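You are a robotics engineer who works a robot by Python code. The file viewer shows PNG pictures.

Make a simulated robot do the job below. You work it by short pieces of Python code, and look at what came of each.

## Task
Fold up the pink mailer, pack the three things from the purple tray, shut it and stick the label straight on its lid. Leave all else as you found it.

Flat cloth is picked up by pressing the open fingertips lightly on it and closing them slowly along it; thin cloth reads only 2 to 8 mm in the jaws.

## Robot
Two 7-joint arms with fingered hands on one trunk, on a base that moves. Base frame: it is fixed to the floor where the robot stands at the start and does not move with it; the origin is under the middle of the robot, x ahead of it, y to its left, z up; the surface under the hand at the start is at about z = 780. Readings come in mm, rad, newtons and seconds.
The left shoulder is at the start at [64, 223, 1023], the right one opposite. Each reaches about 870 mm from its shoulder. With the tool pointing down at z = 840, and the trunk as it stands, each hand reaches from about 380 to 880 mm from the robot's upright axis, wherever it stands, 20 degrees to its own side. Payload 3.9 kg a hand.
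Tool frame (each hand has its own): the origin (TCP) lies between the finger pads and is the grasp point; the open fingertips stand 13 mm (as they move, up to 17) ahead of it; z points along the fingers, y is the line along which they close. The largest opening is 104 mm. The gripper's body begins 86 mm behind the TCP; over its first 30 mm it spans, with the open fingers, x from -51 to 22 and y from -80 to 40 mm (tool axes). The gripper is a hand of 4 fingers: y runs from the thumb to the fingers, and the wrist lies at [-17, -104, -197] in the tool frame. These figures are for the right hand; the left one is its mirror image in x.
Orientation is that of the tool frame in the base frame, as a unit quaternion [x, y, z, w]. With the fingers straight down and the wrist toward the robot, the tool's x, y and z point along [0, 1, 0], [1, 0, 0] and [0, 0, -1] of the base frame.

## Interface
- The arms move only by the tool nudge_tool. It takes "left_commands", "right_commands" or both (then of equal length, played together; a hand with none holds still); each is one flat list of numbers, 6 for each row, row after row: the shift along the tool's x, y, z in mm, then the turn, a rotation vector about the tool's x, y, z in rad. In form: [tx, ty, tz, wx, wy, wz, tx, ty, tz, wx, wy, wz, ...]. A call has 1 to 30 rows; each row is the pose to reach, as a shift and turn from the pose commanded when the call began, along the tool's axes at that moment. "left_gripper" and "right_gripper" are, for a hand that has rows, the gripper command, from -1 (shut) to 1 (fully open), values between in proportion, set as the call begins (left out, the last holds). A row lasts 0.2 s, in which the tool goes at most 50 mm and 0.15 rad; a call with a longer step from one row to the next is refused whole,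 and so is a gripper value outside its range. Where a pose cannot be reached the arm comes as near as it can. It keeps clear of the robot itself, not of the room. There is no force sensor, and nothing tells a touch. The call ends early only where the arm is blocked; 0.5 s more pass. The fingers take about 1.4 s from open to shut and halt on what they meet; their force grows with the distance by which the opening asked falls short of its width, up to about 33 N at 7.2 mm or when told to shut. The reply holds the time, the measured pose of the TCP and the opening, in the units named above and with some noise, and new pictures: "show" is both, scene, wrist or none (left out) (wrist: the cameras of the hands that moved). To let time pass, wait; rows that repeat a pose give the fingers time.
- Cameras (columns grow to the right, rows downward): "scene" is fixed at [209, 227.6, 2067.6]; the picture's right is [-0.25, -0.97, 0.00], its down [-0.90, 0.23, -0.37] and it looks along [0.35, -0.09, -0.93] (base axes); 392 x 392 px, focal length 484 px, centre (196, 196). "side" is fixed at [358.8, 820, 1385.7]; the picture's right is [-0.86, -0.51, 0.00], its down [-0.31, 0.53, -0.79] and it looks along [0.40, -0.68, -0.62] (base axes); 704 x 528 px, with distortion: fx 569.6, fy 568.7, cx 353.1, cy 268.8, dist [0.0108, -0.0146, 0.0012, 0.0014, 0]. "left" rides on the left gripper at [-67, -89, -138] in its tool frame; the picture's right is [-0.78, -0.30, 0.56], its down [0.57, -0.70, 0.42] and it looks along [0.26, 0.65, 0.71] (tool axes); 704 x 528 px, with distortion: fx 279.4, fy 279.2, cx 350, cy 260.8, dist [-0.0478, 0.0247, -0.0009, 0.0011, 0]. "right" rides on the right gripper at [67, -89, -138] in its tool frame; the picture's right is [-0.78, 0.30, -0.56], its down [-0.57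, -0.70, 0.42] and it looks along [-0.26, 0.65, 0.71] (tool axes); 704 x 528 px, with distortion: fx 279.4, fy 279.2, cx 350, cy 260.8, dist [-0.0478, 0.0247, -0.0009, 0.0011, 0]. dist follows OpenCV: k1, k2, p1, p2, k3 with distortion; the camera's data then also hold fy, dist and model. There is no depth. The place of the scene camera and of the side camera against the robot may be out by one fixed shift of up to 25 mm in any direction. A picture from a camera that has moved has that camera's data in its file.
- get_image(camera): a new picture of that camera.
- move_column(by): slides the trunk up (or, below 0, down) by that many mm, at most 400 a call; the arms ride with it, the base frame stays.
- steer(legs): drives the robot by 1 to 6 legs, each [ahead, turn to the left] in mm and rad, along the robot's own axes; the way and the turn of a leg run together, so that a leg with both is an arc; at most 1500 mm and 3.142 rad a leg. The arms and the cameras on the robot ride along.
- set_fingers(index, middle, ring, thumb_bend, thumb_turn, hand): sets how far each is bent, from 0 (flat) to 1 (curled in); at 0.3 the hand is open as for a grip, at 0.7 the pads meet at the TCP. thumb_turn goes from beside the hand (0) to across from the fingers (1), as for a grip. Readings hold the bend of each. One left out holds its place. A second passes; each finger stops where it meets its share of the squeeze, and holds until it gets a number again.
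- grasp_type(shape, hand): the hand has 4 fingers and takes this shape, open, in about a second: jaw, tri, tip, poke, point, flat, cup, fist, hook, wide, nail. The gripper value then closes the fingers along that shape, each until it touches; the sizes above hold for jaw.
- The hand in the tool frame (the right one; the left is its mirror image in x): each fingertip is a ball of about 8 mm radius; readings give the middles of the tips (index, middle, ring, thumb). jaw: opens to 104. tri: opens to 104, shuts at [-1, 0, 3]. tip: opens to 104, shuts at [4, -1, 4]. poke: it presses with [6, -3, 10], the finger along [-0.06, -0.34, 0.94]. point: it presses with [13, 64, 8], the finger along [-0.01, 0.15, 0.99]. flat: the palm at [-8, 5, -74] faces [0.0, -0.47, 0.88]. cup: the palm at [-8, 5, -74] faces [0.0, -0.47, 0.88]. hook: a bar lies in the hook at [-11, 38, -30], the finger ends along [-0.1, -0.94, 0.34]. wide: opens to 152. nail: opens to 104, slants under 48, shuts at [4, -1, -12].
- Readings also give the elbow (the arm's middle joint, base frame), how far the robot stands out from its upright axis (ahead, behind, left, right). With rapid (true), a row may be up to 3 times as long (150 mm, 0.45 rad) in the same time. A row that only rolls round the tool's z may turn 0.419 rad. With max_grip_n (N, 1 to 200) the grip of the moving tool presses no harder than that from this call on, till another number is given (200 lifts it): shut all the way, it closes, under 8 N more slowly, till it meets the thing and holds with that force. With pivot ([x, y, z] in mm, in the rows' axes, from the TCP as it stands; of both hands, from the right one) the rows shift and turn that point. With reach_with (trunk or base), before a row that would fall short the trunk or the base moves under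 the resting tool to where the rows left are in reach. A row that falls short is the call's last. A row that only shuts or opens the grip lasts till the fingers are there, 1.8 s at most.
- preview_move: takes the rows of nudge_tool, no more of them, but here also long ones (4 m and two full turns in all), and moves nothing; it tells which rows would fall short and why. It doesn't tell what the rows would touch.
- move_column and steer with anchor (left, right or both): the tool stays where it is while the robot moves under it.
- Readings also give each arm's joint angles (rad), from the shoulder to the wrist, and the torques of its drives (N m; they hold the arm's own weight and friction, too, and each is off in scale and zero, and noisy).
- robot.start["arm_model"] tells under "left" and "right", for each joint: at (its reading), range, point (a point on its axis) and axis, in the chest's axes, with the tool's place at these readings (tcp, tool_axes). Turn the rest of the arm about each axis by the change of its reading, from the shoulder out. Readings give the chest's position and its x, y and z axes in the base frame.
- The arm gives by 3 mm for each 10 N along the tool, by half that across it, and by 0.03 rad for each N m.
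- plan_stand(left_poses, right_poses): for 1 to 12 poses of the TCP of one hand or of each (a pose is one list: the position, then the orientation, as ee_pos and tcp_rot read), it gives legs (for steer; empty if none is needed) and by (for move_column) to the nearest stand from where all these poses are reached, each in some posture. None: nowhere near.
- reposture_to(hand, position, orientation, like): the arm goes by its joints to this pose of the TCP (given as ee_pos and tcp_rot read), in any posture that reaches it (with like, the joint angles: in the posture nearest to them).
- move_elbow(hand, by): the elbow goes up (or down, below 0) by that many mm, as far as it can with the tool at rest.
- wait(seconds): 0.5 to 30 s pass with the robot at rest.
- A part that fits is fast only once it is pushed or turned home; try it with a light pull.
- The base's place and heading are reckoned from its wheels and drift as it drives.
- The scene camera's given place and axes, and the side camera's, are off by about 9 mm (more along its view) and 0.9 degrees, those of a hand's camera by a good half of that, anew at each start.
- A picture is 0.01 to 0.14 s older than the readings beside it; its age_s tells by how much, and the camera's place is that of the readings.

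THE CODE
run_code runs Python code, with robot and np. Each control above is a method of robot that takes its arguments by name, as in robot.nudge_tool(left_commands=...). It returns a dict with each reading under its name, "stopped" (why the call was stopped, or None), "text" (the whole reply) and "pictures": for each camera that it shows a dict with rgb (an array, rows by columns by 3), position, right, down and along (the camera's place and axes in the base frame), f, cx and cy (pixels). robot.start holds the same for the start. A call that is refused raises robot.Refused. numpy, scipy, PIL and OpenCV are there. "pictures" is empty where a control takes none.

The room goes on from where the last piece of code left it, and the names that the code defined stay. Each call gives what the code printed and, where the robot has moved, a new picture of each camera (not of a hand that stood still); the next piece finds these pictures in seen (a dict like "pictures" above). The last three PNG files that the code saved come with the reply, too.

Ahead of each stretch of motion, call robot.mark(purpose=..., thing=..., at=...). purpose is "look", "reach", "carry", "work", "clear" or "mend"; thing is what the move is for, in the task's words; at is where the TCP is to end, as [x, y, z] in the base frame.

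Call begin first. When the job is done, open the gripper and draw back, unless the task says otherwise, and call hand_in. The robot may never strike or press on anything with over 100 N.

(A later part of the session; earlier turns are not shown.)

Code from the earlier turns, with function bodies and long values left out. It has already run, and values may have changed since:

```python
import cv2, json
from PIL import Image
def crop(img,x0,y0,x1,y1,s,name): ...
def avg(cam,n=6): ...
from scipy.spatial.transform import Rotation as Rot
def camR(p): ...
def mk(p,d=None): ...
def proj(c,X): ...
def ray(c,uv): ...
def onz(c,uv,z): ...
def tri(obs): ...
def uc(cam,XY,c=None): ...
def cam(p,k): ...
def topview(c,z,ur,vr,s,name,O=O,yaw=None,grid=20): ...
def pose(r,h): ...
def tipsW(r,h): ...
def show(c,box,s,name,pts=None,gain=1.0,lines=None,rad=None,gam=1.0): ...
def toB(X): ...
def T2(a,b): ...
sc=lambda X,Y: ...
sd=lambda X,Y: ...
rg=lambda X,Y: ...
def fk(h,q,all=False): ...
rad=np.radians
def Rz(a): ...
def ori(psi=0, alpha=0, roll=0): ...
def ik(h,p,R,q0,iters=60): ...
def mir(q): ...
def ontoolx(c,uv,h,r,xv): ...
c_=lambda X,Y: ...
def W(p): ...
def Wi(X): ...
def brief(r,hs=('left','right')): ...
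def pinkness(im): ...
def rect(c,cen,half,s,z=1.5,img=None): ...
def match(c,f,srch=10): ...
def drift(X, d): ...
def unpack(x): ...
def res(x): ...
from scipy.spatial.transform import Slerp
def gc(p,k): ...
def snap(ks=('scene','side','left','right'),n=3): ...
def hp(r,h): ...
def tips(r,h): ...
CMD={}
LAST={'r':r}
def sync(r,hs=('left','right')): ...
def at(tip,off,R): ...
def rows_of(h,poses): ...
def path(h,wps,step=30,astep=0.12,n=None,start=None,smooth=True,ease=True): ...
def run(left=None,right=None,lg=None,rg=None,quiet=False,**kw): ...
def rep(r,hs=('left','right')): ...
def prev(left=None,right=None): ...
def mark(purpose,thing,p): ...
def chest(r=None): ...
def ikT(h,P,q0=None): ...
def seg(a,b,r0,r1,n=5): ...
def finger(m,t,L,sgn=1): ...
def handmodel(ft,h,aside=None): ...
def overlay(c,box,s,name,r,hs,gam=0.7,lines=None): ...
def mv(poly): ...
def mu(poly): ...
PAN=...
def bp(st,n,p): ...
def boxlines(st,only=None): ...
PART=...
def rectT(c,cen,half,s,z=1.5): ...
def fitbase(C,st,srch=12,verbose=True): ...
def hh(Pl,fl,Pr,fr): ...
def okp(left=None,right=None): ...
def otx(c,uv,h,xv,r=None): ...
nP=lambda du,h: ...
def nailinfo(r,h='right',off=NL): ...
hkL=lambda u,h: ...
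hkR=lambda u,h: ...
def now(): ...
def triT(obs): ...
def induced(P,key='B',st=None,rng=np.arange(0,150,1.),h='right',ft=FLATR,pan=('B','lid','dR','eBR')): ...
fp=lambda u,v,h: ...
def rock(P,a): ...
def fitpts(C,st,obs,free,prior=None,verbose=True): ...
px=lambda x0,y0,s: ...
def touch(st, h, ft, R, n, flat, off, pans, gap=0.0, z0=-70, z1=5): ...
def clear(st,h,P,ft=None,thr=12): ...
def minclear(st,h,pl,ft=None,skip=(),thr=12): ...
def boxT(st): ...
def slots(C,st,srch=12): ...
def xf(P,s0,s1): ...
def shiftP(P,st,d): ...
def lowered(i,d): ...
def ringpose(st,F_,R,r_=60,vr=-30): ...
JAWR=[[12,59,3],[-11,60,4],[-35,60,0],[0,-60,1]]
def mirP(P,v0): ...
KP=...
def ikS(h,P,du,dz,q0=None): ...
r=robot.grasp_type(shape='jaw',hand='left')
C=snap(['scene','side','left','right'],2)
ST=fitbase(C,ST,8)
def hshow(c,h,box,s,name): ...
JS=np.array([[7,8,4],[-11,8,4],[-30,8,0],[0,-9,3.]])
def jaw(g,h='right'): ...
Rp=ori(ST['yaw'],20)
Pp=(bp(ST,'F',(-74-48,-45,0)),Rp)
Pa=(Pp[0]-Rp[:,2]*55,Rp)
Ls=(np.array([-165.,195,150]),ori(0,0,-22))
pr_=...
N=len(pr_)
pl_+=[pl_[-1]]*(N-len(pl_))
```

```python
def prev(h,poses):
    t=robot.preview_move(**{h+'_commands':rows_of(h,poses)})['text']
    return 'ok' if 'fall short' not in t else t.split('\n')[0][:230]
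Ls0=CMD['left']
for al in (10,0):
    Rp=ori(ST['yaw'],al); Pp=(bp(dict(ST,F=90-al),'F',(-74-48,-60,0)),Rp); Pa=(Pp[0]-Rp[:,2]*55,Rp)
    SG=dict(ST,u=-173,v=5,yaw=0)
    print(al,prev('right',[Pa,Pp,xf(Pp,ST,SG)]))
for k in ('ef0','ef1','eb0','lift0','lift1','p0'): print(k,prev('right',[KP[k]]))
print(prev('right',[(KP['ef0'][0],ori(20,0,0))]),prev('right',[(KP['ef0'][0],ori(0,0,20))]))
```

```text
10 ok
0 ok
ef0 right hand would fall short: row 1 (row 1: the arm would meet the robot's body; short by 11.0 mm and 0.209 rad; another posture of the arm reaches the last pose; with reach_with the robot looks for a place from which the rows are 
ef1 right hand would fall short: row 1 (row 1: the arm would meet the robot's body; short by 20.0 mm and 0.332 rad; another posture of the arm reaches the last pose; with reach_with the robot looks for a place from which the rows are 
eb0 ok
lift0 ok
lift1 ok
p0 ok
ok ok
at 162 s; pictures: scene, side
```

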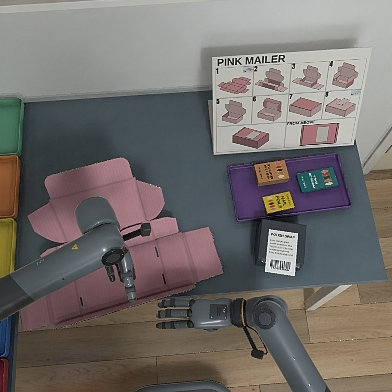

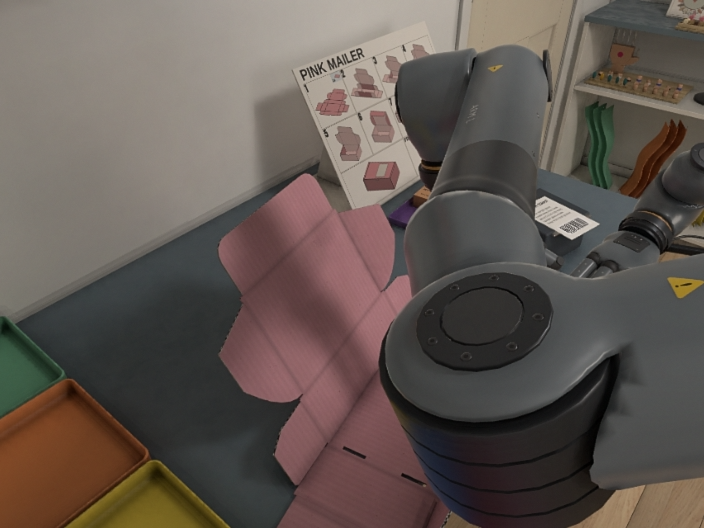

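```python
Rp=ori(ST['yaw'],8); Pp=(bp(dict(ST,F=73),'F',(-74-50,-55,0)),Rp); Pa=(Pp[0]-Rp[:,2]*50+[-5,0,0],Rp)
pr_=path('right',[(Pa[0]+[-10,-20,16],Slerp([0,1],Rot.from_matrix([CMD['right'][1],Rp]))(0.8).as_matrix()),Pa,Pp],step=22,astep=0.14)
pl_=path('left',[Ls],n=13); N=len(pr_); pl_+=[pl_[-1]]*(N-len(pl_))
print(N,minclear(ST,'right',pr_,jaw(-0.1),thr=20))
if okp(left=pl_,right=pr_):
    mark('reach','pink mailer: front wall',Pp[0])
    r=run(left=pl_,right=pr_,lg=-0.25,rg=-0.1)
    print(r['left_fingertips'],r['right_fingertips'])
    C=snap(['scene','side','left','right'],1)
    a=show(C['left'],(0,0,704,528),1,None,lines=boxlines(ST)); b=show(C['right'],(0,0,704,528),1,None,lines=boxlines(ST))
    Image.fromarray(np.hstack([a,b])).save('w.png')
```

```text
15 {'F': (16.6, 't9', 13)}
left tcp [-164.   194.6  153.4] err [ 1.  -0.4  3.4] aerr [ 0.1  0.3 -0. ] gap 38.3 q [ -0.  92. -39. 125.  37. -19.  74.] elb [-544.  420.  495.]
    tips [[-137.2, 185.0, 152.8], [-138.0, 204.1, 146.1], [-135.7, 223.9, 140.5], [-191.8, 193.7, 151.4]] bend [0.55, 0.55, 0.55, 0.55, 1.0]
right tcp [-211.2  -45.8   47. ] err [ 1.2 -2.1 -0.8] aerr [ 0.4 -0.  -0.2] gap 46.3 q [ -9.   6. -53. 102. -35. -58.  48.] elb [-589. -318.  213.]
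    tips [[-182.2, -30.2, 47.6], [-178.2, -51.1, 47.7], [-174.6, -71.5, 52.1], [-241.4, -52.3, 40.1]] bend [0.52, 0.52, 0.52, 0.52, 1.0]
[[-8.8, 26.8, 4.0], [11.4, 26.1, 3.1], [31.9, 28.4, 0.9], [-0.1, -27.8, 2.4]] [[9.5, 31.3, 3.9], [-11.8, 31.1, 3.7], [-32.4, 31.2, -0.9], [-0.5, -31.6, 2.5]]
at 167 s; pictures: scene, right, left, side, w.png
```

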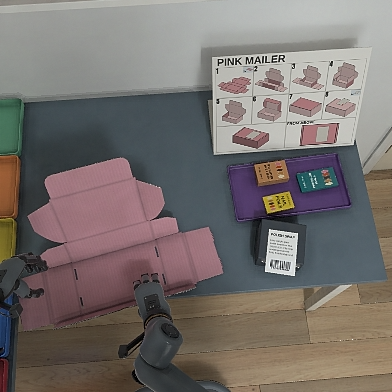

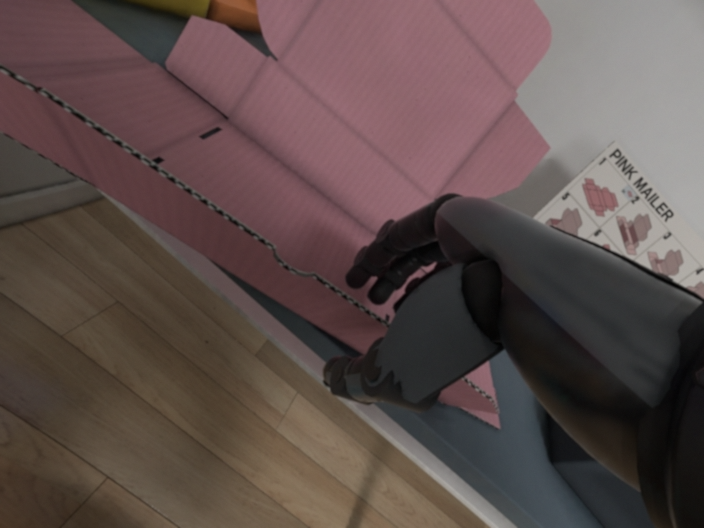

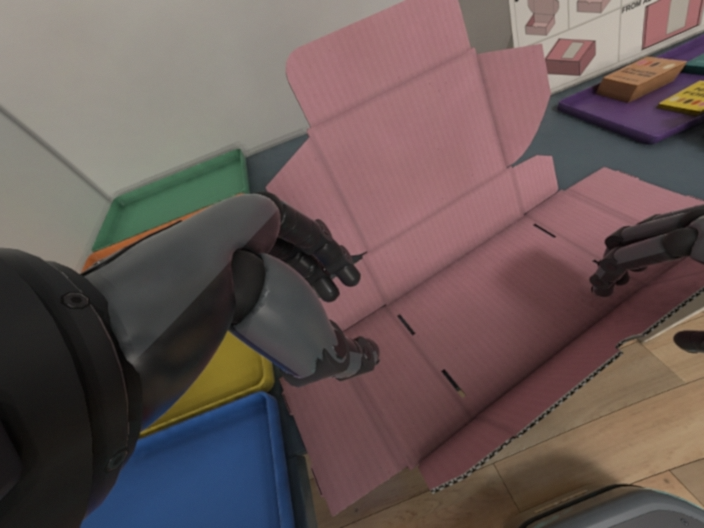

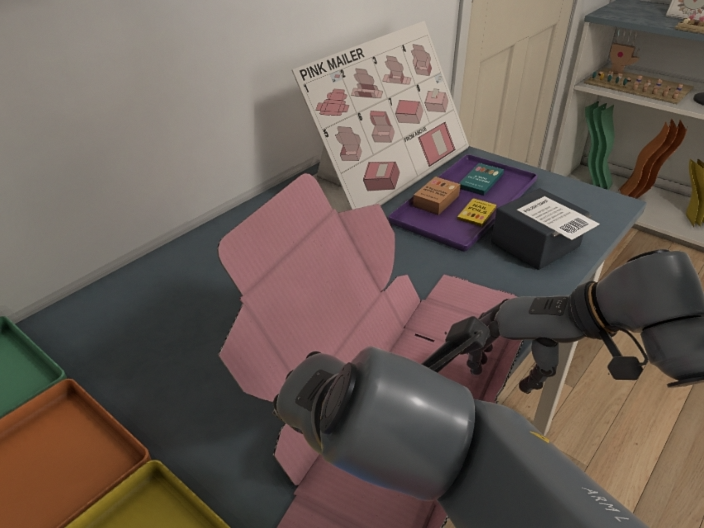

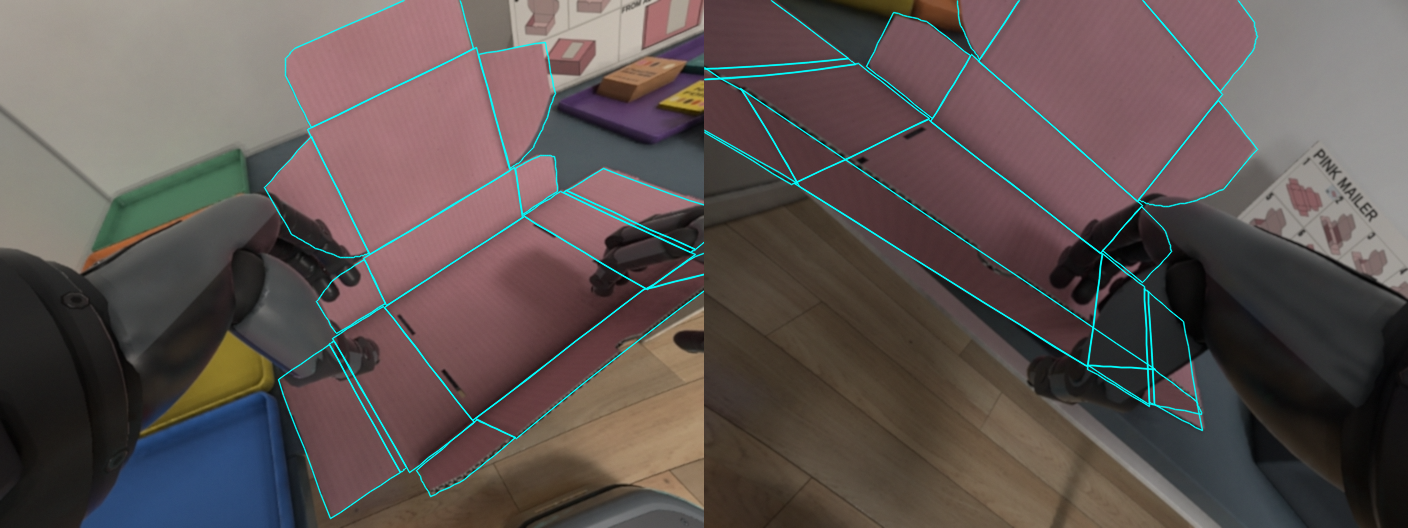

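```python
SG=dict(ST,u=-173,v=5,yaw=0)
Pq=xf(Pp,ST,SG); Pm=xf(Pp,ST,dict(ST,u=-151,v=13,yaw=6))
pr_=path('right',[Pm,Pq],n=7)
if okp(right=pr_):
    mark('carry','pink mailer: square it at the table edge',Pq[0])
    r=run(right=[CMD['right']],rg=-1,max_grip_n=18); print(r['right_fingertips'])
    r=run(right=pr_)
    C=snap(['scene','side','left','right'],2)
    S1=fitbase(C,dict(SG,F=74),10)
    a=show(C['left'],(0,0,704,528),1,None,lines=boxlines(S1)); b=show(C['right'],(0,0,704,528),1,None,lines=boxlines(S1))
    Image.fromarray(np.hstack([a,b])).save('w.png')
```

```text
right tcp [-211.2  -45.7   47.1] err [ 1.2 -2.  -0.7] aerr [ 0.1 -0.2 -0.1] gap 1.1 q [ -9.   6. -53. 102. -35. -58.  48.] elb [-589. -318.  213.]
    tips [[-207.8, -38.1, 45.0], [-202.8, -54.5, 43.6], [-200.7, -74.7, 47.3], [-220.1, -47.9, 43.5]] bend [0.71, 0.71, 0.71, 0.69, 1.0]
[[6.7, 4.5, 2.8], [-10.3, 5.9, 4.4], [-30.5, 4.5, 0.4], [-0.4, -9.6, 2.3]]
right tcp [-261.6  -52.    48.6] err [-0.  -2.   0.8] aerr [ 0.2 -0.1  0. ] gap 0.5 q [ -8.  12. -64. 105. -43. -71.  70.] elb [-590. -350.  214.]
    tips [[-255.8, -45.2, 46.8], [-255.9, -63.5, 45.9], [-258.6, -81.9, 48.8], [-271.0, -51.5, 44.8]] bend [0.71, 0.71, 0.71, 0.69, 1.0]
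few slots []
at 171 s; pictures: scene, right, side, w.png
```

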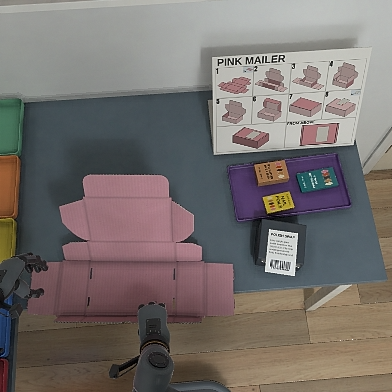

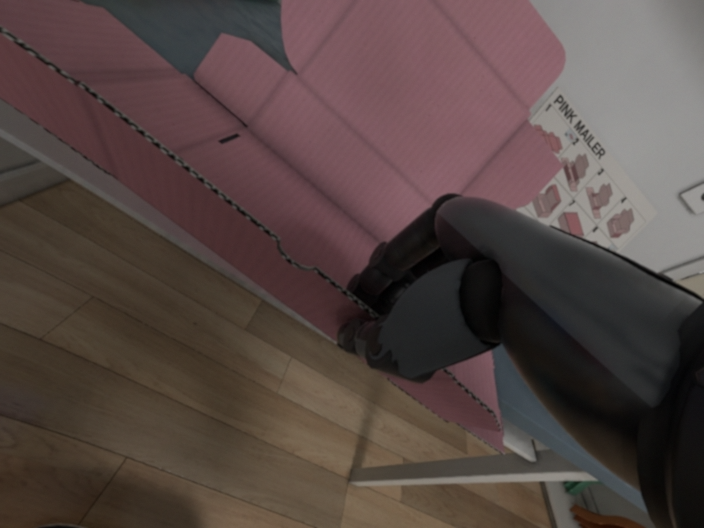

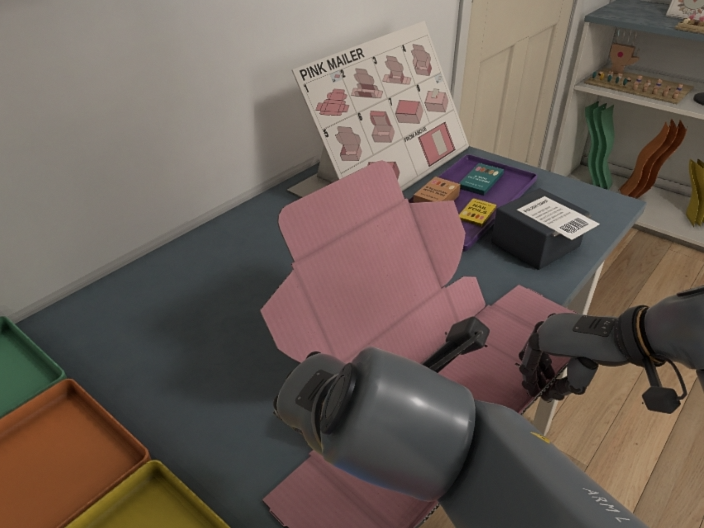

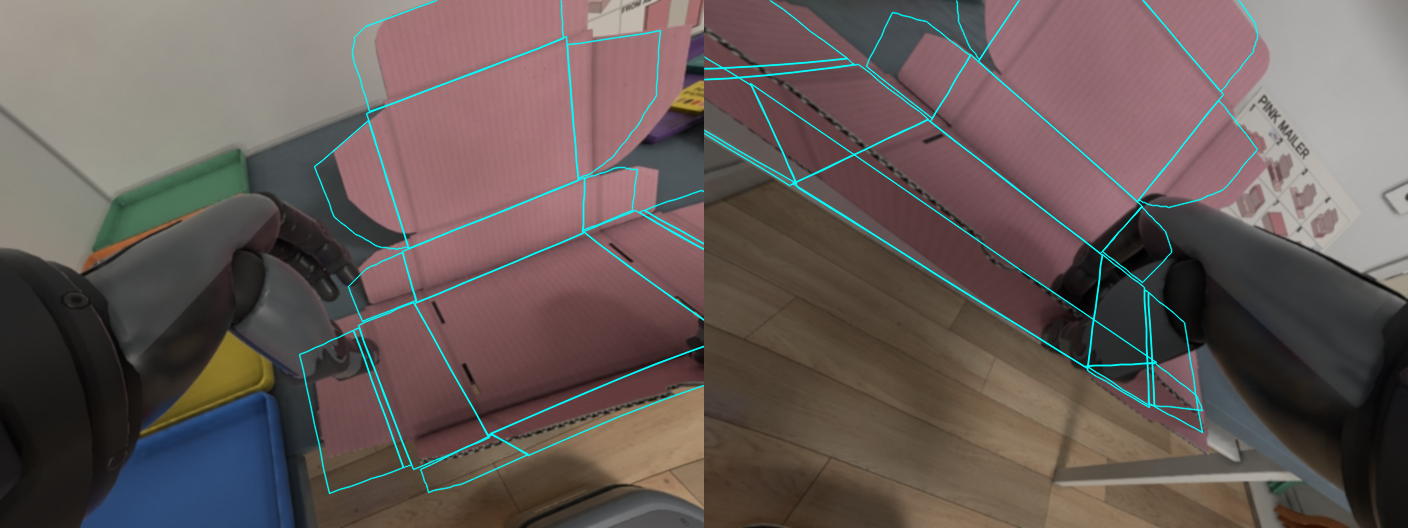

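```python
S1=fitbase(C,dict(SG,F=76,yaw=-4,u=-169,v=0),10)
show(C['left'],(250,0,704,528),2,'l.png',gain=1.4,lines=boxlines(S1))
```

```text
base [-170.1   -3.9   -5.1] [('scene', [0.7, -1.3]), ('scene', [0.4, -1.3]), ('scene', [-0.3, -0.8]), ('left', [0.8, 0.2]), ('left', [-0.4, 0.8]), ('left', [-1.1, 1.3]), ('right', [-0.2, 0.7])]
at 171 s; pictures: l.png
```

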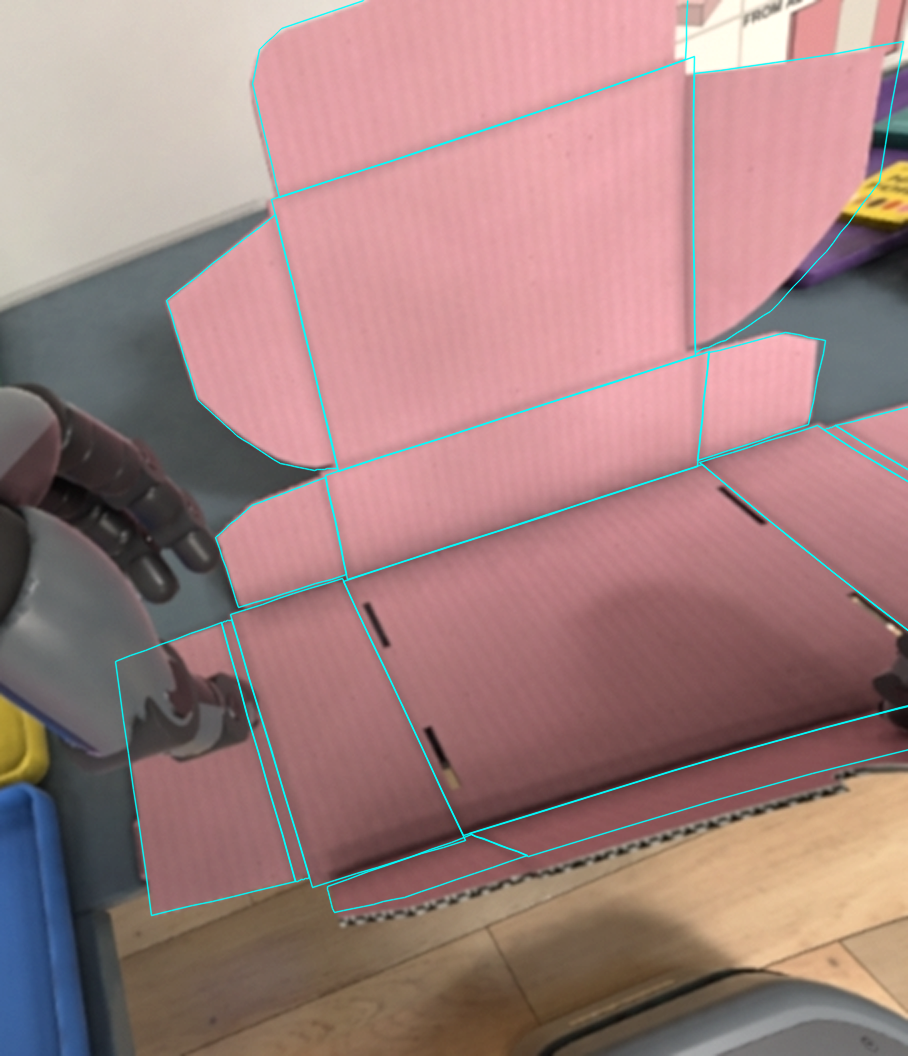

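```python
from scipy.optimize import minimize
ST=dict(S1,F=71,B=63,lid=-5,dR=24,eFL=0,eFR=0,eBL=0,eBR=0)
def pdist(Y,poly):
    A=np.asarray(poly,float); B=np.roll(A,-1,0); E=B-A
    D=Y[:,None,:2]-A[None]; t=np.clip((D*E).sum(2)/(E*E).sum(1),0,1); d=np.linalg.norm(D-t[...,None]*E,axis=2).min(1)
    cr=E[None,:,0]*D[...,1]-E[None,:,1]*D[...,0]; ins=(cr>=0).all(1)|(cr<=0).all(1)
    return np.hypot(np.where(ins,0,d),np.maximum(np.abs(Y[:,2])-1.5,0)) - np.where(ins,np.maximum(1.5-np.abs(Y[:,2]),0),0)
def gaps(st,X,rr,names):
    Tm=boxT(st); return {n:pdist((X-Tm[n][1])@Tm[n][0],PAN[n][3])-rr for n in names}
def earsim(st,h,poses,ft,wall,ear,ratio=0.36,every=1):
    S_,rr=handmodel(ft,h); b0=st[wall]; x=np.array([b0,st.get(ear,0)],float); emax=max(2*x[1],1); out=[]
    names=[wall,ear]+(['lid','d'+ear[-1]] if wall=='B' else []); sg=1 if ear[-1]=='L' else -1; su=1 if wall=='B' else -1
    for P in poses:
        X=P[0]+S_@P[1].T; m=X[:,2]-rr<260; Xm,rm=X[m],rr[m]
        def E(y):
            s=dict(st,**{wall:y[0],ear:y[1]}); g=gaps(s,Xm,rm,names); em=max(emax,14)
            de=y[1]-em/2*(emax>1); Ee=ratio*(rad(y[1]-em)+rad(em/4) if y[1]>em else 0.5*rad(de)**2/rad(em/2))
            hb=bp(s,ear,(su*78,sg*185.5,0))[2]-1.5
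            return 0.5*rad(y[0]-b0)**2+Ee+0.02*sum((np.minimum(v,0)**2).sum() for v in g.values())+0.02*min(hb,0)**2
        so=minimize(E,x,method='Nelder-Mead',options=dict(xatol=0.2,fatol=1e-5,initial_simplex=[x,x+[1,0],x+[0,1]])); x=so.x; emax=max(emax,x[1])
        g=gaps(dict(st,**{wall:x[0],ear:x[1]}),X,rr,names); c=[(n,PART[v.argmin()]) for n,v in g.items() if v.min()<0.05]
        out.append((round(x[0]),round(x[1]),c))
    return out
def earpath(st,h,wall,ear,tipoff,keys):
    sg=1 if ear[-1]=='L' else -1; su=1 if wall=='B' else -1; W_=[]
    for b,e,s,t,o,R in keys:
        W_.append(at(bp(dict(st,**{wall:b,ear:e}),ear,(su*(74+t),sg*(115+s),-o)),tipoff,Rz(st['yaw'])@R))
    return W_
FL=jaw(-0.25,'left'); FL[:,2]=[4,3.1,.9,2.4]; IL=FL[0]
kb=[(63,0,54,40,22,ori(0,0,-25)),(78,0,54,36,9.5,ori(0,0,-25)),(77,30,54,34,9.5,ori(0,0,-25)),(71,60,54,32,9.5,ori(0,0,-22)),(63,90,54,30,9.5,ori(0,3,-18)),(56,120,54,30,9.5,ori(0,8,-12)),(52,146,54,30,9.5,ori(0,14,-8))]
wb=earpath(ST,'left','B','eBL',IL,kb)
pp=path('left',wb[1:],start=wb[0],step=4,ease=False)
for P in wb: print(((P[0]+P[1]@IL-[ST['u'],ST['v'],0])@Rz(ST['yaw'])).round(),clear(dict(ST,eBL=90),'left',P,FL,8))
for ra in (0.2,0.36,0.7): print(ra,earsim(ST,'left',pp,FL,'B','eBL',ra)[::4]+[None])
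```

```text
[112. 169.  26.] {'table': (4.7, 'r11')}
[ 91. 169.  33.] {}
[ 63. 167.  37.] {}
[ 45. 150.  44.] {}
[ 40. 124.  51.] {'eBL': (0.0, 'i11', 'out')}
[48. 96. 54.] {'eBL': (-8.0, 'm11', 'out')}
[62. 76. 47.] {'eBL': (-8.0, 'r11', 'out')}
0.2 [(63, 0, []), (65, 8, [('eBL', 'i8')]), (70, 19, [('eBL', 'i11')]), (68, 35, [('eBL', 'i11')]), (67, 52, [('eBL', 'i11')]), (65, 67, [('eBL', 'i11')]), (64, 84, [('eBL', 'i11')]), (62, 100, [('eBL', 'i11')]), (60, 117, [('eBL', 'i11')]), (58, 132, [('eBL', 'i11')]), (57, 148, [('eBL', 'i11')]), None]
0.36 [(63, 0, []), (65, 7, [('eBL', 'i8')]), (76, 15, [('eBL', 'i11')]), (73, 32, [('eBL', 'i11')]), (70, 50, [('eBL', 'i11')]), (68, 67, [('eBL', 'i11')]), (64, 84, [('eBL', 'i11')]), (61, 100, [('eBL', 'i11')]), (58, 116, [('eBL', 'i11')]), (55, 131, [('eBL', 'i11')]), (53, 146, [('eBL', 'i11')]), None]
0.7 [(63, 0, []), (71, 2, [('eBL', 'i11')]), (81, 12, [('eBL', 'i11')]), (90, 23, [('eBL', 'i11')]), (88, 42, [('eBL', 'i11')]), (75, 64, [('eBL', 'i11')]), (66, 84, [('eBL', 'i11')]), (59, 100, [('eBL', 'i11')]), (55, 115, [('eBL', 'i11')]), (51, 129, [('eBL', 'i11')]), (47, 144, [('eBL', 'i11')]), None]
at 171 s; pictures: none, as the robot has not moved
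```

```python
def rel(p,st=None): st=st or ST; return ((np.asarray(p)-[st['u'],st['v'],0])@Rz(st['yaw'])).round(1)
def ab(p,st=None): st=st or ST; return np.array([st['u'],st['v'],0])+Rz(st['yaw'])@np.asarray(p,float)
def oriB(*a): return Rz(ST['yaw'])@ori(*a)
kb[0]=(63,0,54,52,23,ori(0,0,-25)); kb[1]=(77,0,54,39,9.5,ori(0,0,-25))
wb=earpath(ST,'left','B','eBL',IL,kb)
Lpre=(wb[0][0]-wb[0][1][:,2]*48,wb[0][1])
Rup=(CMD['right'][0]+[-4,0,44],CMD['right'][1]); RhO=oriB(12,0,0)
Rh=(ab((4,-38,8)),RhO); Rov=(ab((-25,-42,88)),RhO); Rov2=(ab((2,-38,45)),RhO)
pr1=path('right',[Rup],n=3); pr2=path('right',[Rov,Rov2,Rh],start=Rup,step=20)
pl2=path('left',[Lpre,wb[0]],n=len(pr2))
print(len(pr2),minclear(ST,'right',pr1,jaw(-0.5)),minclear(ST,'right',pr2[:4],jaw(-0.5)),minclear(ST,'right',pr2[4:],jaw(-1)),minclear(ST,'left',pl2,FL,thr=15))
print([hh(P,FL,Rh,jaw(-1)) for P in wb])
kf=[(71,0,52,50,22,ori(0,18,-8)),(84,0,52,40,9.5,ori(0,16,-8)),(83,30,53,36,9.5,ori(0,14,-8)),(78,60,54,33,9.5,ori(0,12,-8)),(71,90,54,32,9.5,ori(0,10,-8)),(64,120,54,32,9.5,ori(0,10,-8)),(60,148,54,32,9.5,ori(0,12,-8))]
wfl=earpath(ST,'left','F','eFL',IL,kf); pp=path('left',wfl[1:],start=wfl[0],step=4,ease=False)
print([hh(P,FL,Rh,jaw(-1)) for P in wfl]); print([rel(P[0]+P[1]@IL) for P in wfl])
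for ra in (0.2,0.36,0.7): print(ra,earsim(ST,'left',pp,FL,'F','eFL',ra)[::-4][::-1])
print(minclear(dict(ST,eBL=73),'left',pp,FL,skip=('F','eFL')))
print(okp(left=[CMD['left']]*3+pl2+wb[1:]+wfl,right=pr1+pr2))
```

```text
10 {'F': (3.5, 't10', 1)} {'F': (6.3, 't10', 0)} {'base': (-5.5, 'i11', 5), 'table': (-2.5, 'i11', 5)} {'eBL': (8.2, 'i11', 8), 'table': (15.0, 'r11', 9)}
[(164, 'cam', 'cam'), (153, 'cam', 'cam'), (141, 'cam', 'cam'), (115, 'cam', 'cam'), (76, 'cam', 'cam'), (31, 'cam', 'cam'), (-8, 'cam', 'cam')]
[(141, 'i0', 'cam'), (137, 'cam', 'cam'), (114, 'cam', 'cam'), (87, 'cam', 'cam'), (62, 'cam', 'cam'), (51, 'cam', 'cam'), (48, 'palm', 'cam')]
[array([-111.1,  167. ,   40.1]), array([-87.6, 167. ,  38.8]), array([-60.3, 165.6,  38. ]), array([-39.8, 150.2,  41. ]), array([-33.4, 124.5,  47.8]), array([-41.7,  96.2,  51.3]), array([-58.2,  74.2,  46. ])]
0.2 [(71, 0, []), (77, 10, [('eFL', 'i8')]), (84, 19, [('eFL', 'i8')]), (81, 37, [('eFL', 'i8')]), (79, 54, [('eFL', 'i8')]), (75, 70, [('eFL', 'i8')]), (72, 85, [('eFL', 'i8')]), (77, 102, [('F', 't10'), ('eFL', 'i11')]), (75, 120, [('F', 't10'), ('eFL', 'i11')]), (66, 133, [('F', 't8'), ('eFL', 'i11')]), (64, 150, [('eFL', 'i11')])]
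0.36 [(71, 0, []), (78, 9, [('eFL', 'i8')]), (90, 12, [('eFL', 'i8')]), (94, 25, [('eFL', 'i8')]), (86, 50, [('eFL', 'i8')]), (78, 68, [('eFL', 'i8')]), (73, 85, [('eFL', 'i8')]), (77, 102, [('F', 't10'), ('eFL', 'i11')]), (75, 120, [('F', 't10'), ('eFL', 'i11')]), (66, 133, [('F', 't8'), ('eFL', 'i11')]), (61, 148, [('eFL', 'i11')])]
0.7 [(71, 0, []), (78, 8, [('eFL', 'i8')]), (91, 10, [('eFL', 'i8')]), (96, 22, [('eFL', 'i11')]), (93, 44, [('eFL', 'i8')]), (92, 61, [('eFL', 'i8')]), (74, 84, [('eFL', 'i8')]), (77, 101, [('F', 't10'), ('eFL', 'i11')]), (75, 120, [('F', 't10'), ('eFL', 'i11')]), (66, 133, [('F', 't8'), ('eFL', 'i11')]), (56, 146, [('F', 't8'), ('eFL', 'i11')])]
{}
True
at 171 s; pictures: scene, side
```

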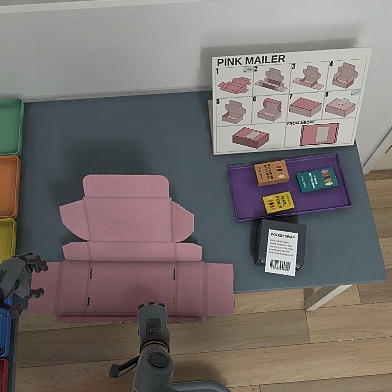

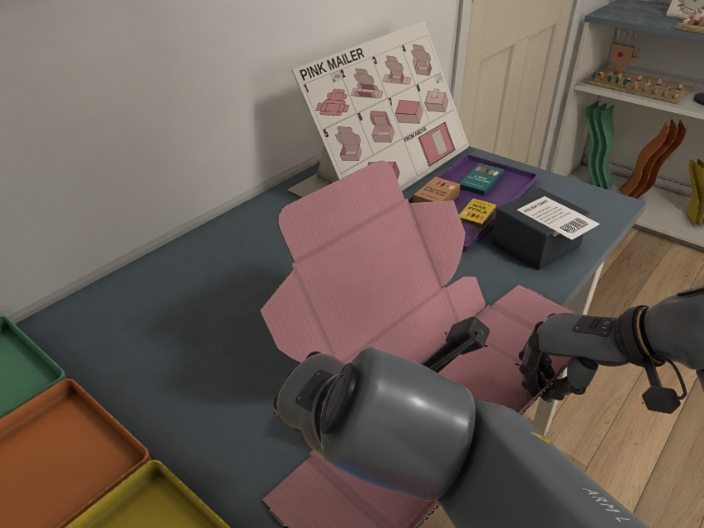

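```python
RhO=oriB(35,0,0); Rh=(ab((4,-38,8)),RhO); Rov=(ab((-25,-42,90)),oriB(18,3,0)); Rov2=(ab((2,-38,45)),RhO)
kb[5]=kb[5][:5]+(ori(0,8,-18),); kb[6]=kb[6][:5]+(ori(0,14,-18),)
wb=earpath(ST,'left','B','eBL',IL,kb)
print([hh(P,FL,Rh,jaw(-1)) for P in wb]); print([hh(P,FL,Rh,jaw(-1)) for P in wfl])
Rup=(CMD['right'][0]+[-7,0,44],CMD['right'][1])
pr1=path('right',[Rup],n=3); pr2=path('right',[Rov,Rov2,Rh],start=Rup,step=20); pl2=path('left',[Lpre,wb[0]],n=len(pr2))
print(minclear(ST,'right',pr1,jaw(-0.4)),minclear(ST,'right',pr2[:4],jaw(-0.5)),minclear(ST,'right',pr2[4:],jaw(-1)))
if okp(left=[CMD['left']]*3+pl2+wb[1:],right=pr1+pr2):
    mark('reach','pink mailer: hold the base',Rh[0])
    run(right=[CMD['right']]+pr1,rg=-0.4,quiet=True)
    r=run(left=pl2,right=pr2,rg=-1,max_grip_n=200)
    print(r['left_fingertips'],r['right_fingertips'])
    C=snap(['scene','side','left','right'],1); S1=fitbase(C,ST,8)
    a=show(C['left'],(0,0,704,528),1,None,lines=boxlines(S1)); b=show(C['right'],(0,0,704,528),1,None,lines=boxlines(S1))
    Image.fromarray(np.hstack([a,b])).save('w.png')
```

```text
[(179, 't10', 'i3'), (175, 't10', 'i3'), (167, 'i11', 'i3'), (147, 'i11', 'i2'), (120, 'i11', 'i2'), (90, 'cam', 'cam'), (60, 'cam', 'cam')]
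[(183, 'i0', 'cam'), (166, 'cam', 'cam'), (149, 'cam', 'cam'), (125, 'cam', 'cam'), (98, 'cam', 'cam'), (78, 'cam', 'cam'), (73, 'cam', 'cam')]
{'F': (8.0, 't10', 1)} {'F': (6.5, 't10', 0)} {'base': (-5.5, 'i11', 5), 'table': (-2.5, 'i11', 5)}
left tcp [-65.9 168.   38.4] err [-2.3  2.   2.6] aerr [ 0.   0.2 -0.1] gap 38.3 q [ 27.  65. -61.  93.  62. -17.  40.] elb [-448.  370.  385.]
    tips [[-40.1, 156.0, 38.4], [-39.1, 174.6, 30.7], [-35.1, 193.9, 24.0], [-93.7, 169.4, 36.4]] bend [0.55, 0.55, 0.55, 0.55, 1.0]
right tcp [-168.5  -42.6   13.6] err [ 1.  -0.5  5.6] aerr [ 0.7 -0.7  0.1] gap 0.0 q [ 12.  16. -57.  96.  -3. -56.  37.] elb [-478. -372.  227.]
    tips [[-170.2, -35.4, 10.0], [-160.2, -50.1, 10.7], [-149.8, -66.5, 13.4], [-168.9, -45.0, 12.5]] bend [0.71, 0.71, 0.71, 0.74, 1.0]
[[-8.8, 26.8, 4.0], [11.4, 26.1, 3.1], [31.9, 28.4, 0.9], [-0.1, -27.8, 2.4]] [[7.1, 2.1, 3.7], [-10.7, 3.4, 2.9], [-30.0, 4.3, 0.1], [-1.9, -1.6, 1.1]]
base [-168.8   -2.9   -5. ] [('scene', [2.7, -0.1]), ('scene', [2.3, -0.5]), ('scene', [0.2, 0.6]), ('left', [0.8, 0.6]), ('right', [-1.9, -1.2]), ('right', [-2.5, 1.9]), ('right', [-1.9, -0.7])]
at 177 s; pictures: scene, right, left, side, w.png
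```

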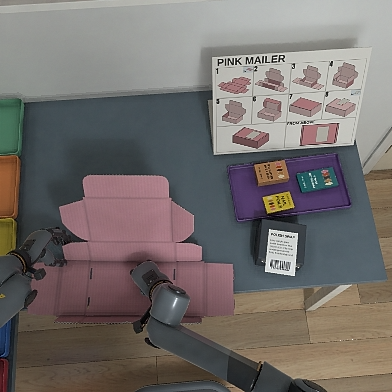

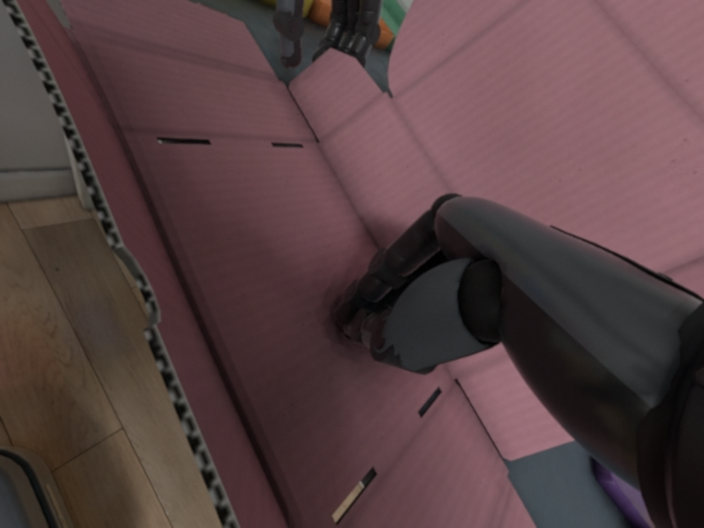

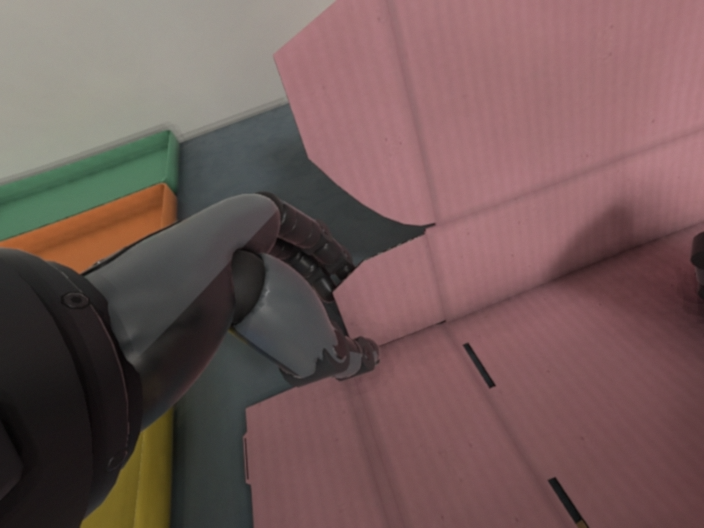

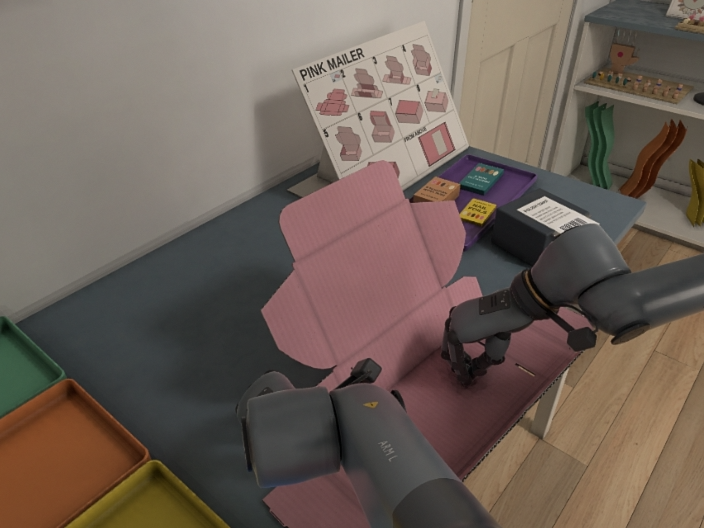

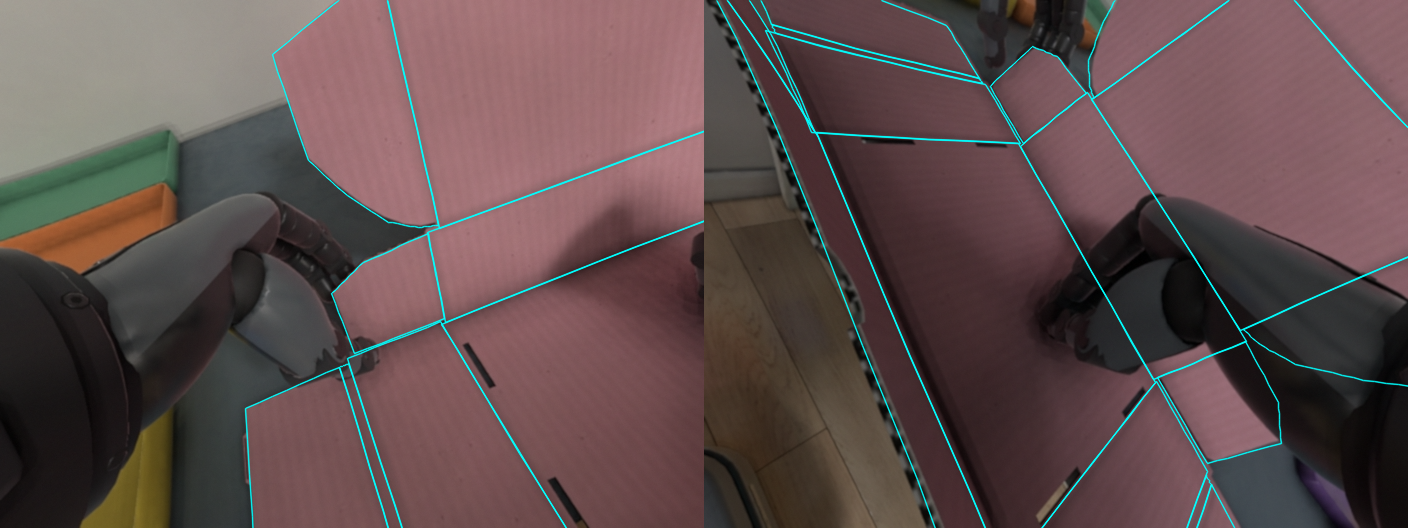

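```python
pl_=path('left',wb[1:],step=12)
print(len(pl_))
if okp(left=pl_):
    mark('work','pink mailer: back left ear in',wb[-1][0])
    r=run(left=pl_); rep(r,('right',))
    C=snap(['scene','side','left','right'],1); S1=fitbase(C,dict(ST,B=53,eBL=146),8)
    a=show(C['left'],(0,0,704,528),1,None,lines=boxlines(S1)); b=show(C['right'],(0,0,704,528),1,None,lines=boxlines(S1))
    Image.fromarray(np.hstack([a,b])).save('w.png')
```

```text
17
left tcp [-127.3   78.4   43.8] err [0.4 2.6 2. ] aerr [0.2 0.2 0.1] gap 38.5 q [ -5.  42. -38. 106.  -4. -28.  65.] elb [-571.  307.  273.]
    tips [[-100.3, 68.1, 49.5], [-100.3, 88.0, 43.4], [-96.9, 108.1, 39.6], [-153.9, 77.8, 35.3]] bend [0.54, 0.55, 0.55, 0.55, 1.0]
right tcp [-168.6  -42.5   13.6] err [ 0.9 -0.4  5.6] aerr [ 0.7 -0.7  0.1] gap 0.0 q [ 12.  16. -57.  96.  -3. -56.  37.] elb [-478. -372.  227.]
    tips [[-170.3, -35.3, 10.0], [-160.3, -50.1, 10.7], [-149.9, -66.4, 13.4], [-169.1, -45.0, 12.5]] bend [0.71, 0.71, 0.71, 0.74, 1.0]
base [-168.1   -3.    -5.3] [('scene', [3.9, -0.4]), ('scene', [2.4, -0.8]), ('side', [4.5, 0.1]), ('side', [-0.9, 1.4]), ('left', [-1.1, -0.1]), ('right', [-2.4, 1.2]), ('right', [-0.6, -0.7])]
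at 184 s; pictures: scene, left, side, w.png
```

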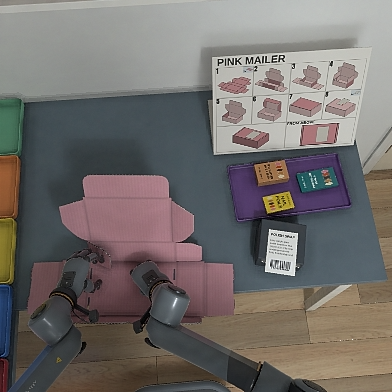

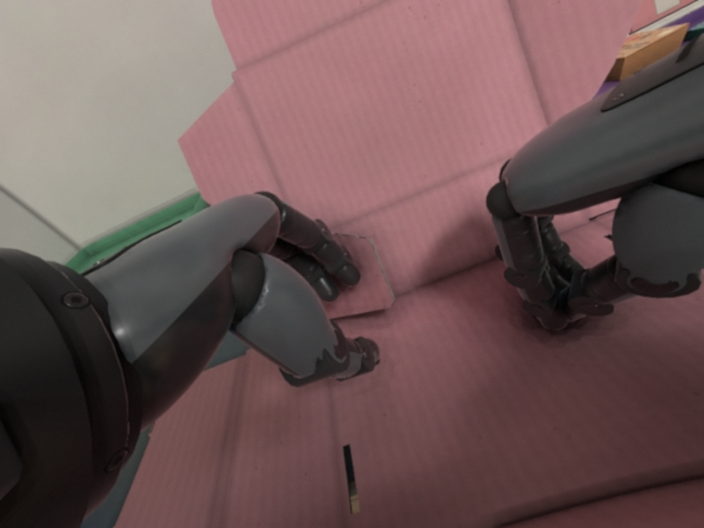

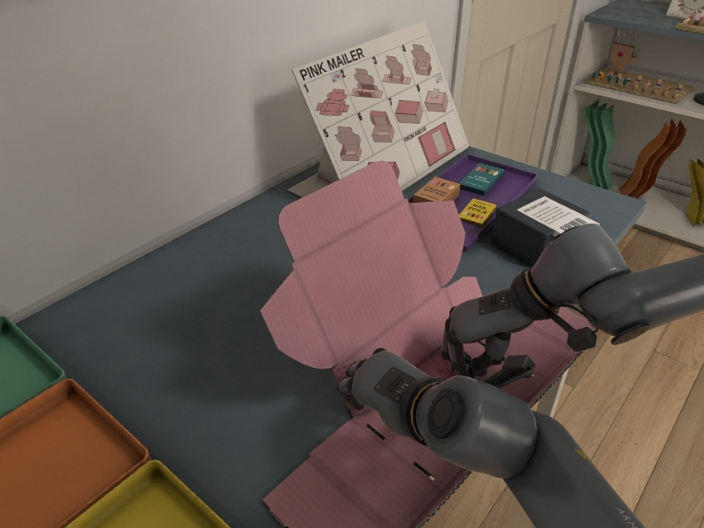

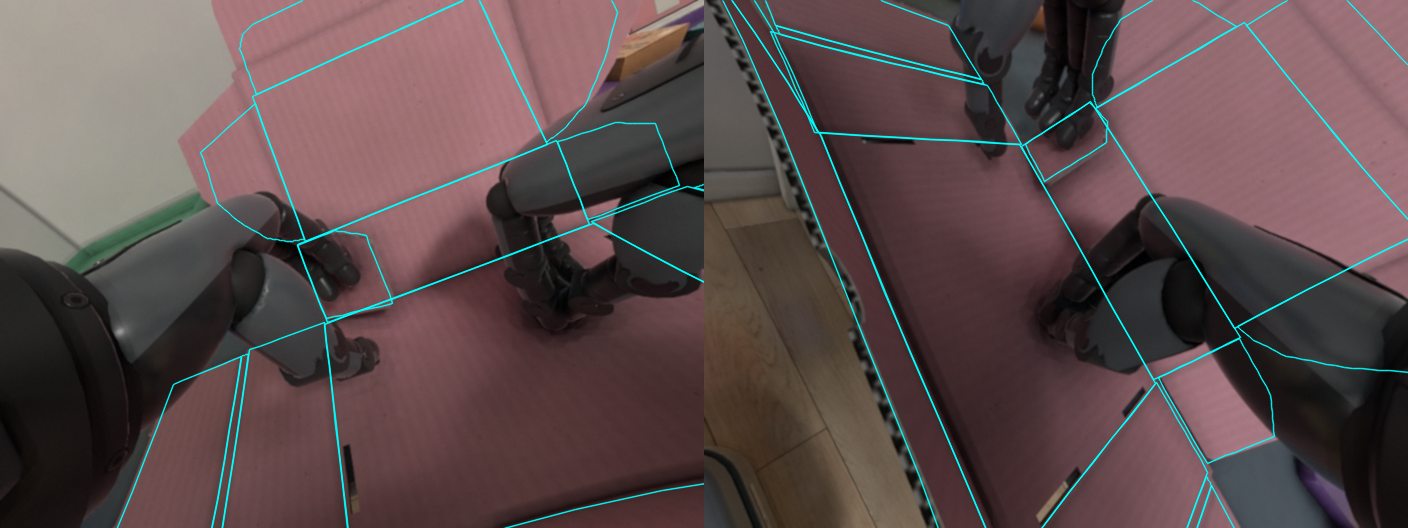

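```python
ST=dict(ST,u=-169.5,v=-3.3,yaw=-5.1,eBL=77)
rb=earpath(ST,'left','B','eBL',IL,[(63,125,54,34,9.5,ori(0,8,-18)),(63,95,54,36,9.5,ori(0,5,-18)),(63,66,52,40,11,ori(0,5,-16))])
FL2=jaw(0.2,'left'); FL2[:,2]=[4,3.5,.5,2]; IL2=FL2[0]
kf=[(71,0,52,50,23,ori(0,18,-8)),(75,0,52,40,9.5,ori(0,18,-8)),(75,30,53,36,9.5,ori(0,16,-8)),(73,60,54,33,9.5,ori(0,14,-8)),(71,90,54,32,9.5,ori(0,12,-8)),(70,120,54,32,9.5,ori(0,12,-8)),(69,153,54,32,9.5,ori(0,14,-8))]
wfl=earpath(ST,'left','F','eFL',IL2,kf)
up1=at(ab((22,166,88)),IL,oriB(0,8,-13)); ov=at(ab((-60,170,112)),IL2,oriB(0,12,-10)); ov2=at(ab((-108,168,88)),IL2,oriB(0,16,-8))
p1=path('left',rb+[up1],step=22); p2=path('left',[ov,ov2,wfl[0]],start=up1,step=28); p3=path('left',wfl[1:],start=wfl[0],step=14)
print(len(p1),len(p2),len(p3),minclear(ST,'left',p1[-3:],FL),minclear(ST,'left',p2,FL2,thr=15),minclear(ST,'left',p2[:2],FL,thr=15))
pp=path('left',wfl[1:],start=wfl[0],step=4,ease=False)
for ra in (0.05,0.25): print(ra,earsim(ST,'left',pp,FL2,'F','eFL',ra)[::-4][::-1])
print(minclear(ST,'left',pp,FL2,skip=('eFL',),thr=15),min(hh(P,FL2,CMD['right'],jaw(-1)) for P in pp),okp(left=p1+p2+p3))
```

```text
8 9 14 {} {'eFL': (6.9, 'i11', 7)} {}
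0.05 [(71, 0, []), (72, 9, [('eFL', 'i8')]), (74, 23, [('eFL', 'i8')]), (73, 39, [('eFL', 'i8')]), (72, 56, [('eFL', 'i8')]), (72, 70, [('eFL', 'i8')]), (71, 87, [('eFL', 'i11')]), (71, 104, [('eFL', 'i11')]), (70, 120, [('eFL', 'i11')]), (70, 136, [('eFL', 'i11')]), (69, 153, [('eFL', 'i11')])]
0.25 [(71, 0, []), (73, 8, [('eFL', 'i8')]), (84, 13, [('eFL', 'i8')]), (84, 29, [('eFL', 'i11')]), (82, 49, [('eFL', 'i8')]), (77, 69, [('eFL', 'i8')]), (72, 87, [('eFL', 'i11')]), (69, 103, [('eFL', 'i11')]), (67, 119, [('eFL', 'i11')]), (66, 134, [('eFL', 'i11')]), (64, 151, [('eFL', 'i11')])]
{'F': (13.7, 't7', 29)} (78, 'cam', 'cam') True
at 184 s; pictures: scene, side
```

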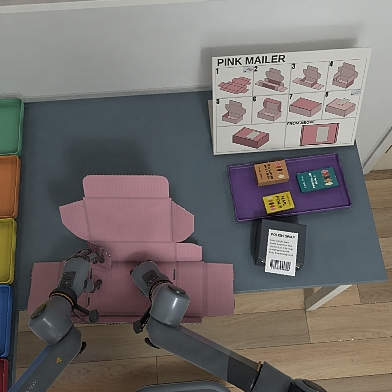

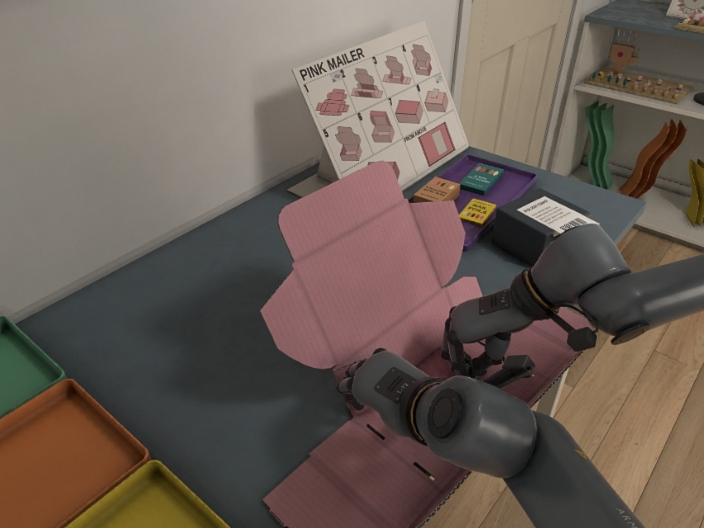

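```python
mark('reach','pink mailer: front left ear',wfl[0][0])
run(left=p1,quiet=True); r=run(left=p2,lg=0.2); print(r['left_fingertips'])
C0=snap(['right','left'],1)
mark('work','pink mailer: front left ear in',wfl[-1][0])
r=run(left=p3)
C=snap(['scene','side','left','right'],1); S1=dict(ST,eFL=153)
a=show(C0['right'],(0,0,704,528),1,None,lines=boxlines(ST)); b=show(C['right'],(0,0,704,528),1,None,lines=boxlines(S1))
Image.fromarray(np.hstack([a,b])).save('w.png')
```

```text
left tcp [-303.4  185.9   31.3] err [-0.1  0.8  0.9] aerr [ 0.2  0.2 -0.2] gap 61.8 q [-47.  38. -16. 117. -25.  -7.  58.] elb [-765.  279.  339.]
    tips [[-266.2, 173.4, 40.6], [-263.2, 194.3, 37.9], [-263.7, 217.3, 38.9], [-340.6, 186.8, 15.6]] bend [0.46, 0.46, 0.46, 0.47, 0.99]
[[-10.2, 38.8, 4.0], [11.0, 39.9, 4.2], [33.5, 38.6, -0.5], [-0.4, -40.2, 3.8]]
left tcp [-256.8   86.6   37. ] err [-1.8  1.6  2.1] aerr [-0.   0.4  0.2] gap 61.2 q [-30.  39. -34. 120. -28. -30.  63.] elb [-697.  286.  290.]
    tips [[-219.1, 74.0, 43.6], [-216.2, 94.8, 40.7], [-216.6, 117.8, 41.7], [-295.1, 87.6, 24.1]] bend [0.46, 0.46, 0.46, 0.47, 0.99]
at 191 s; pictures: scene, left, side, w.png
```

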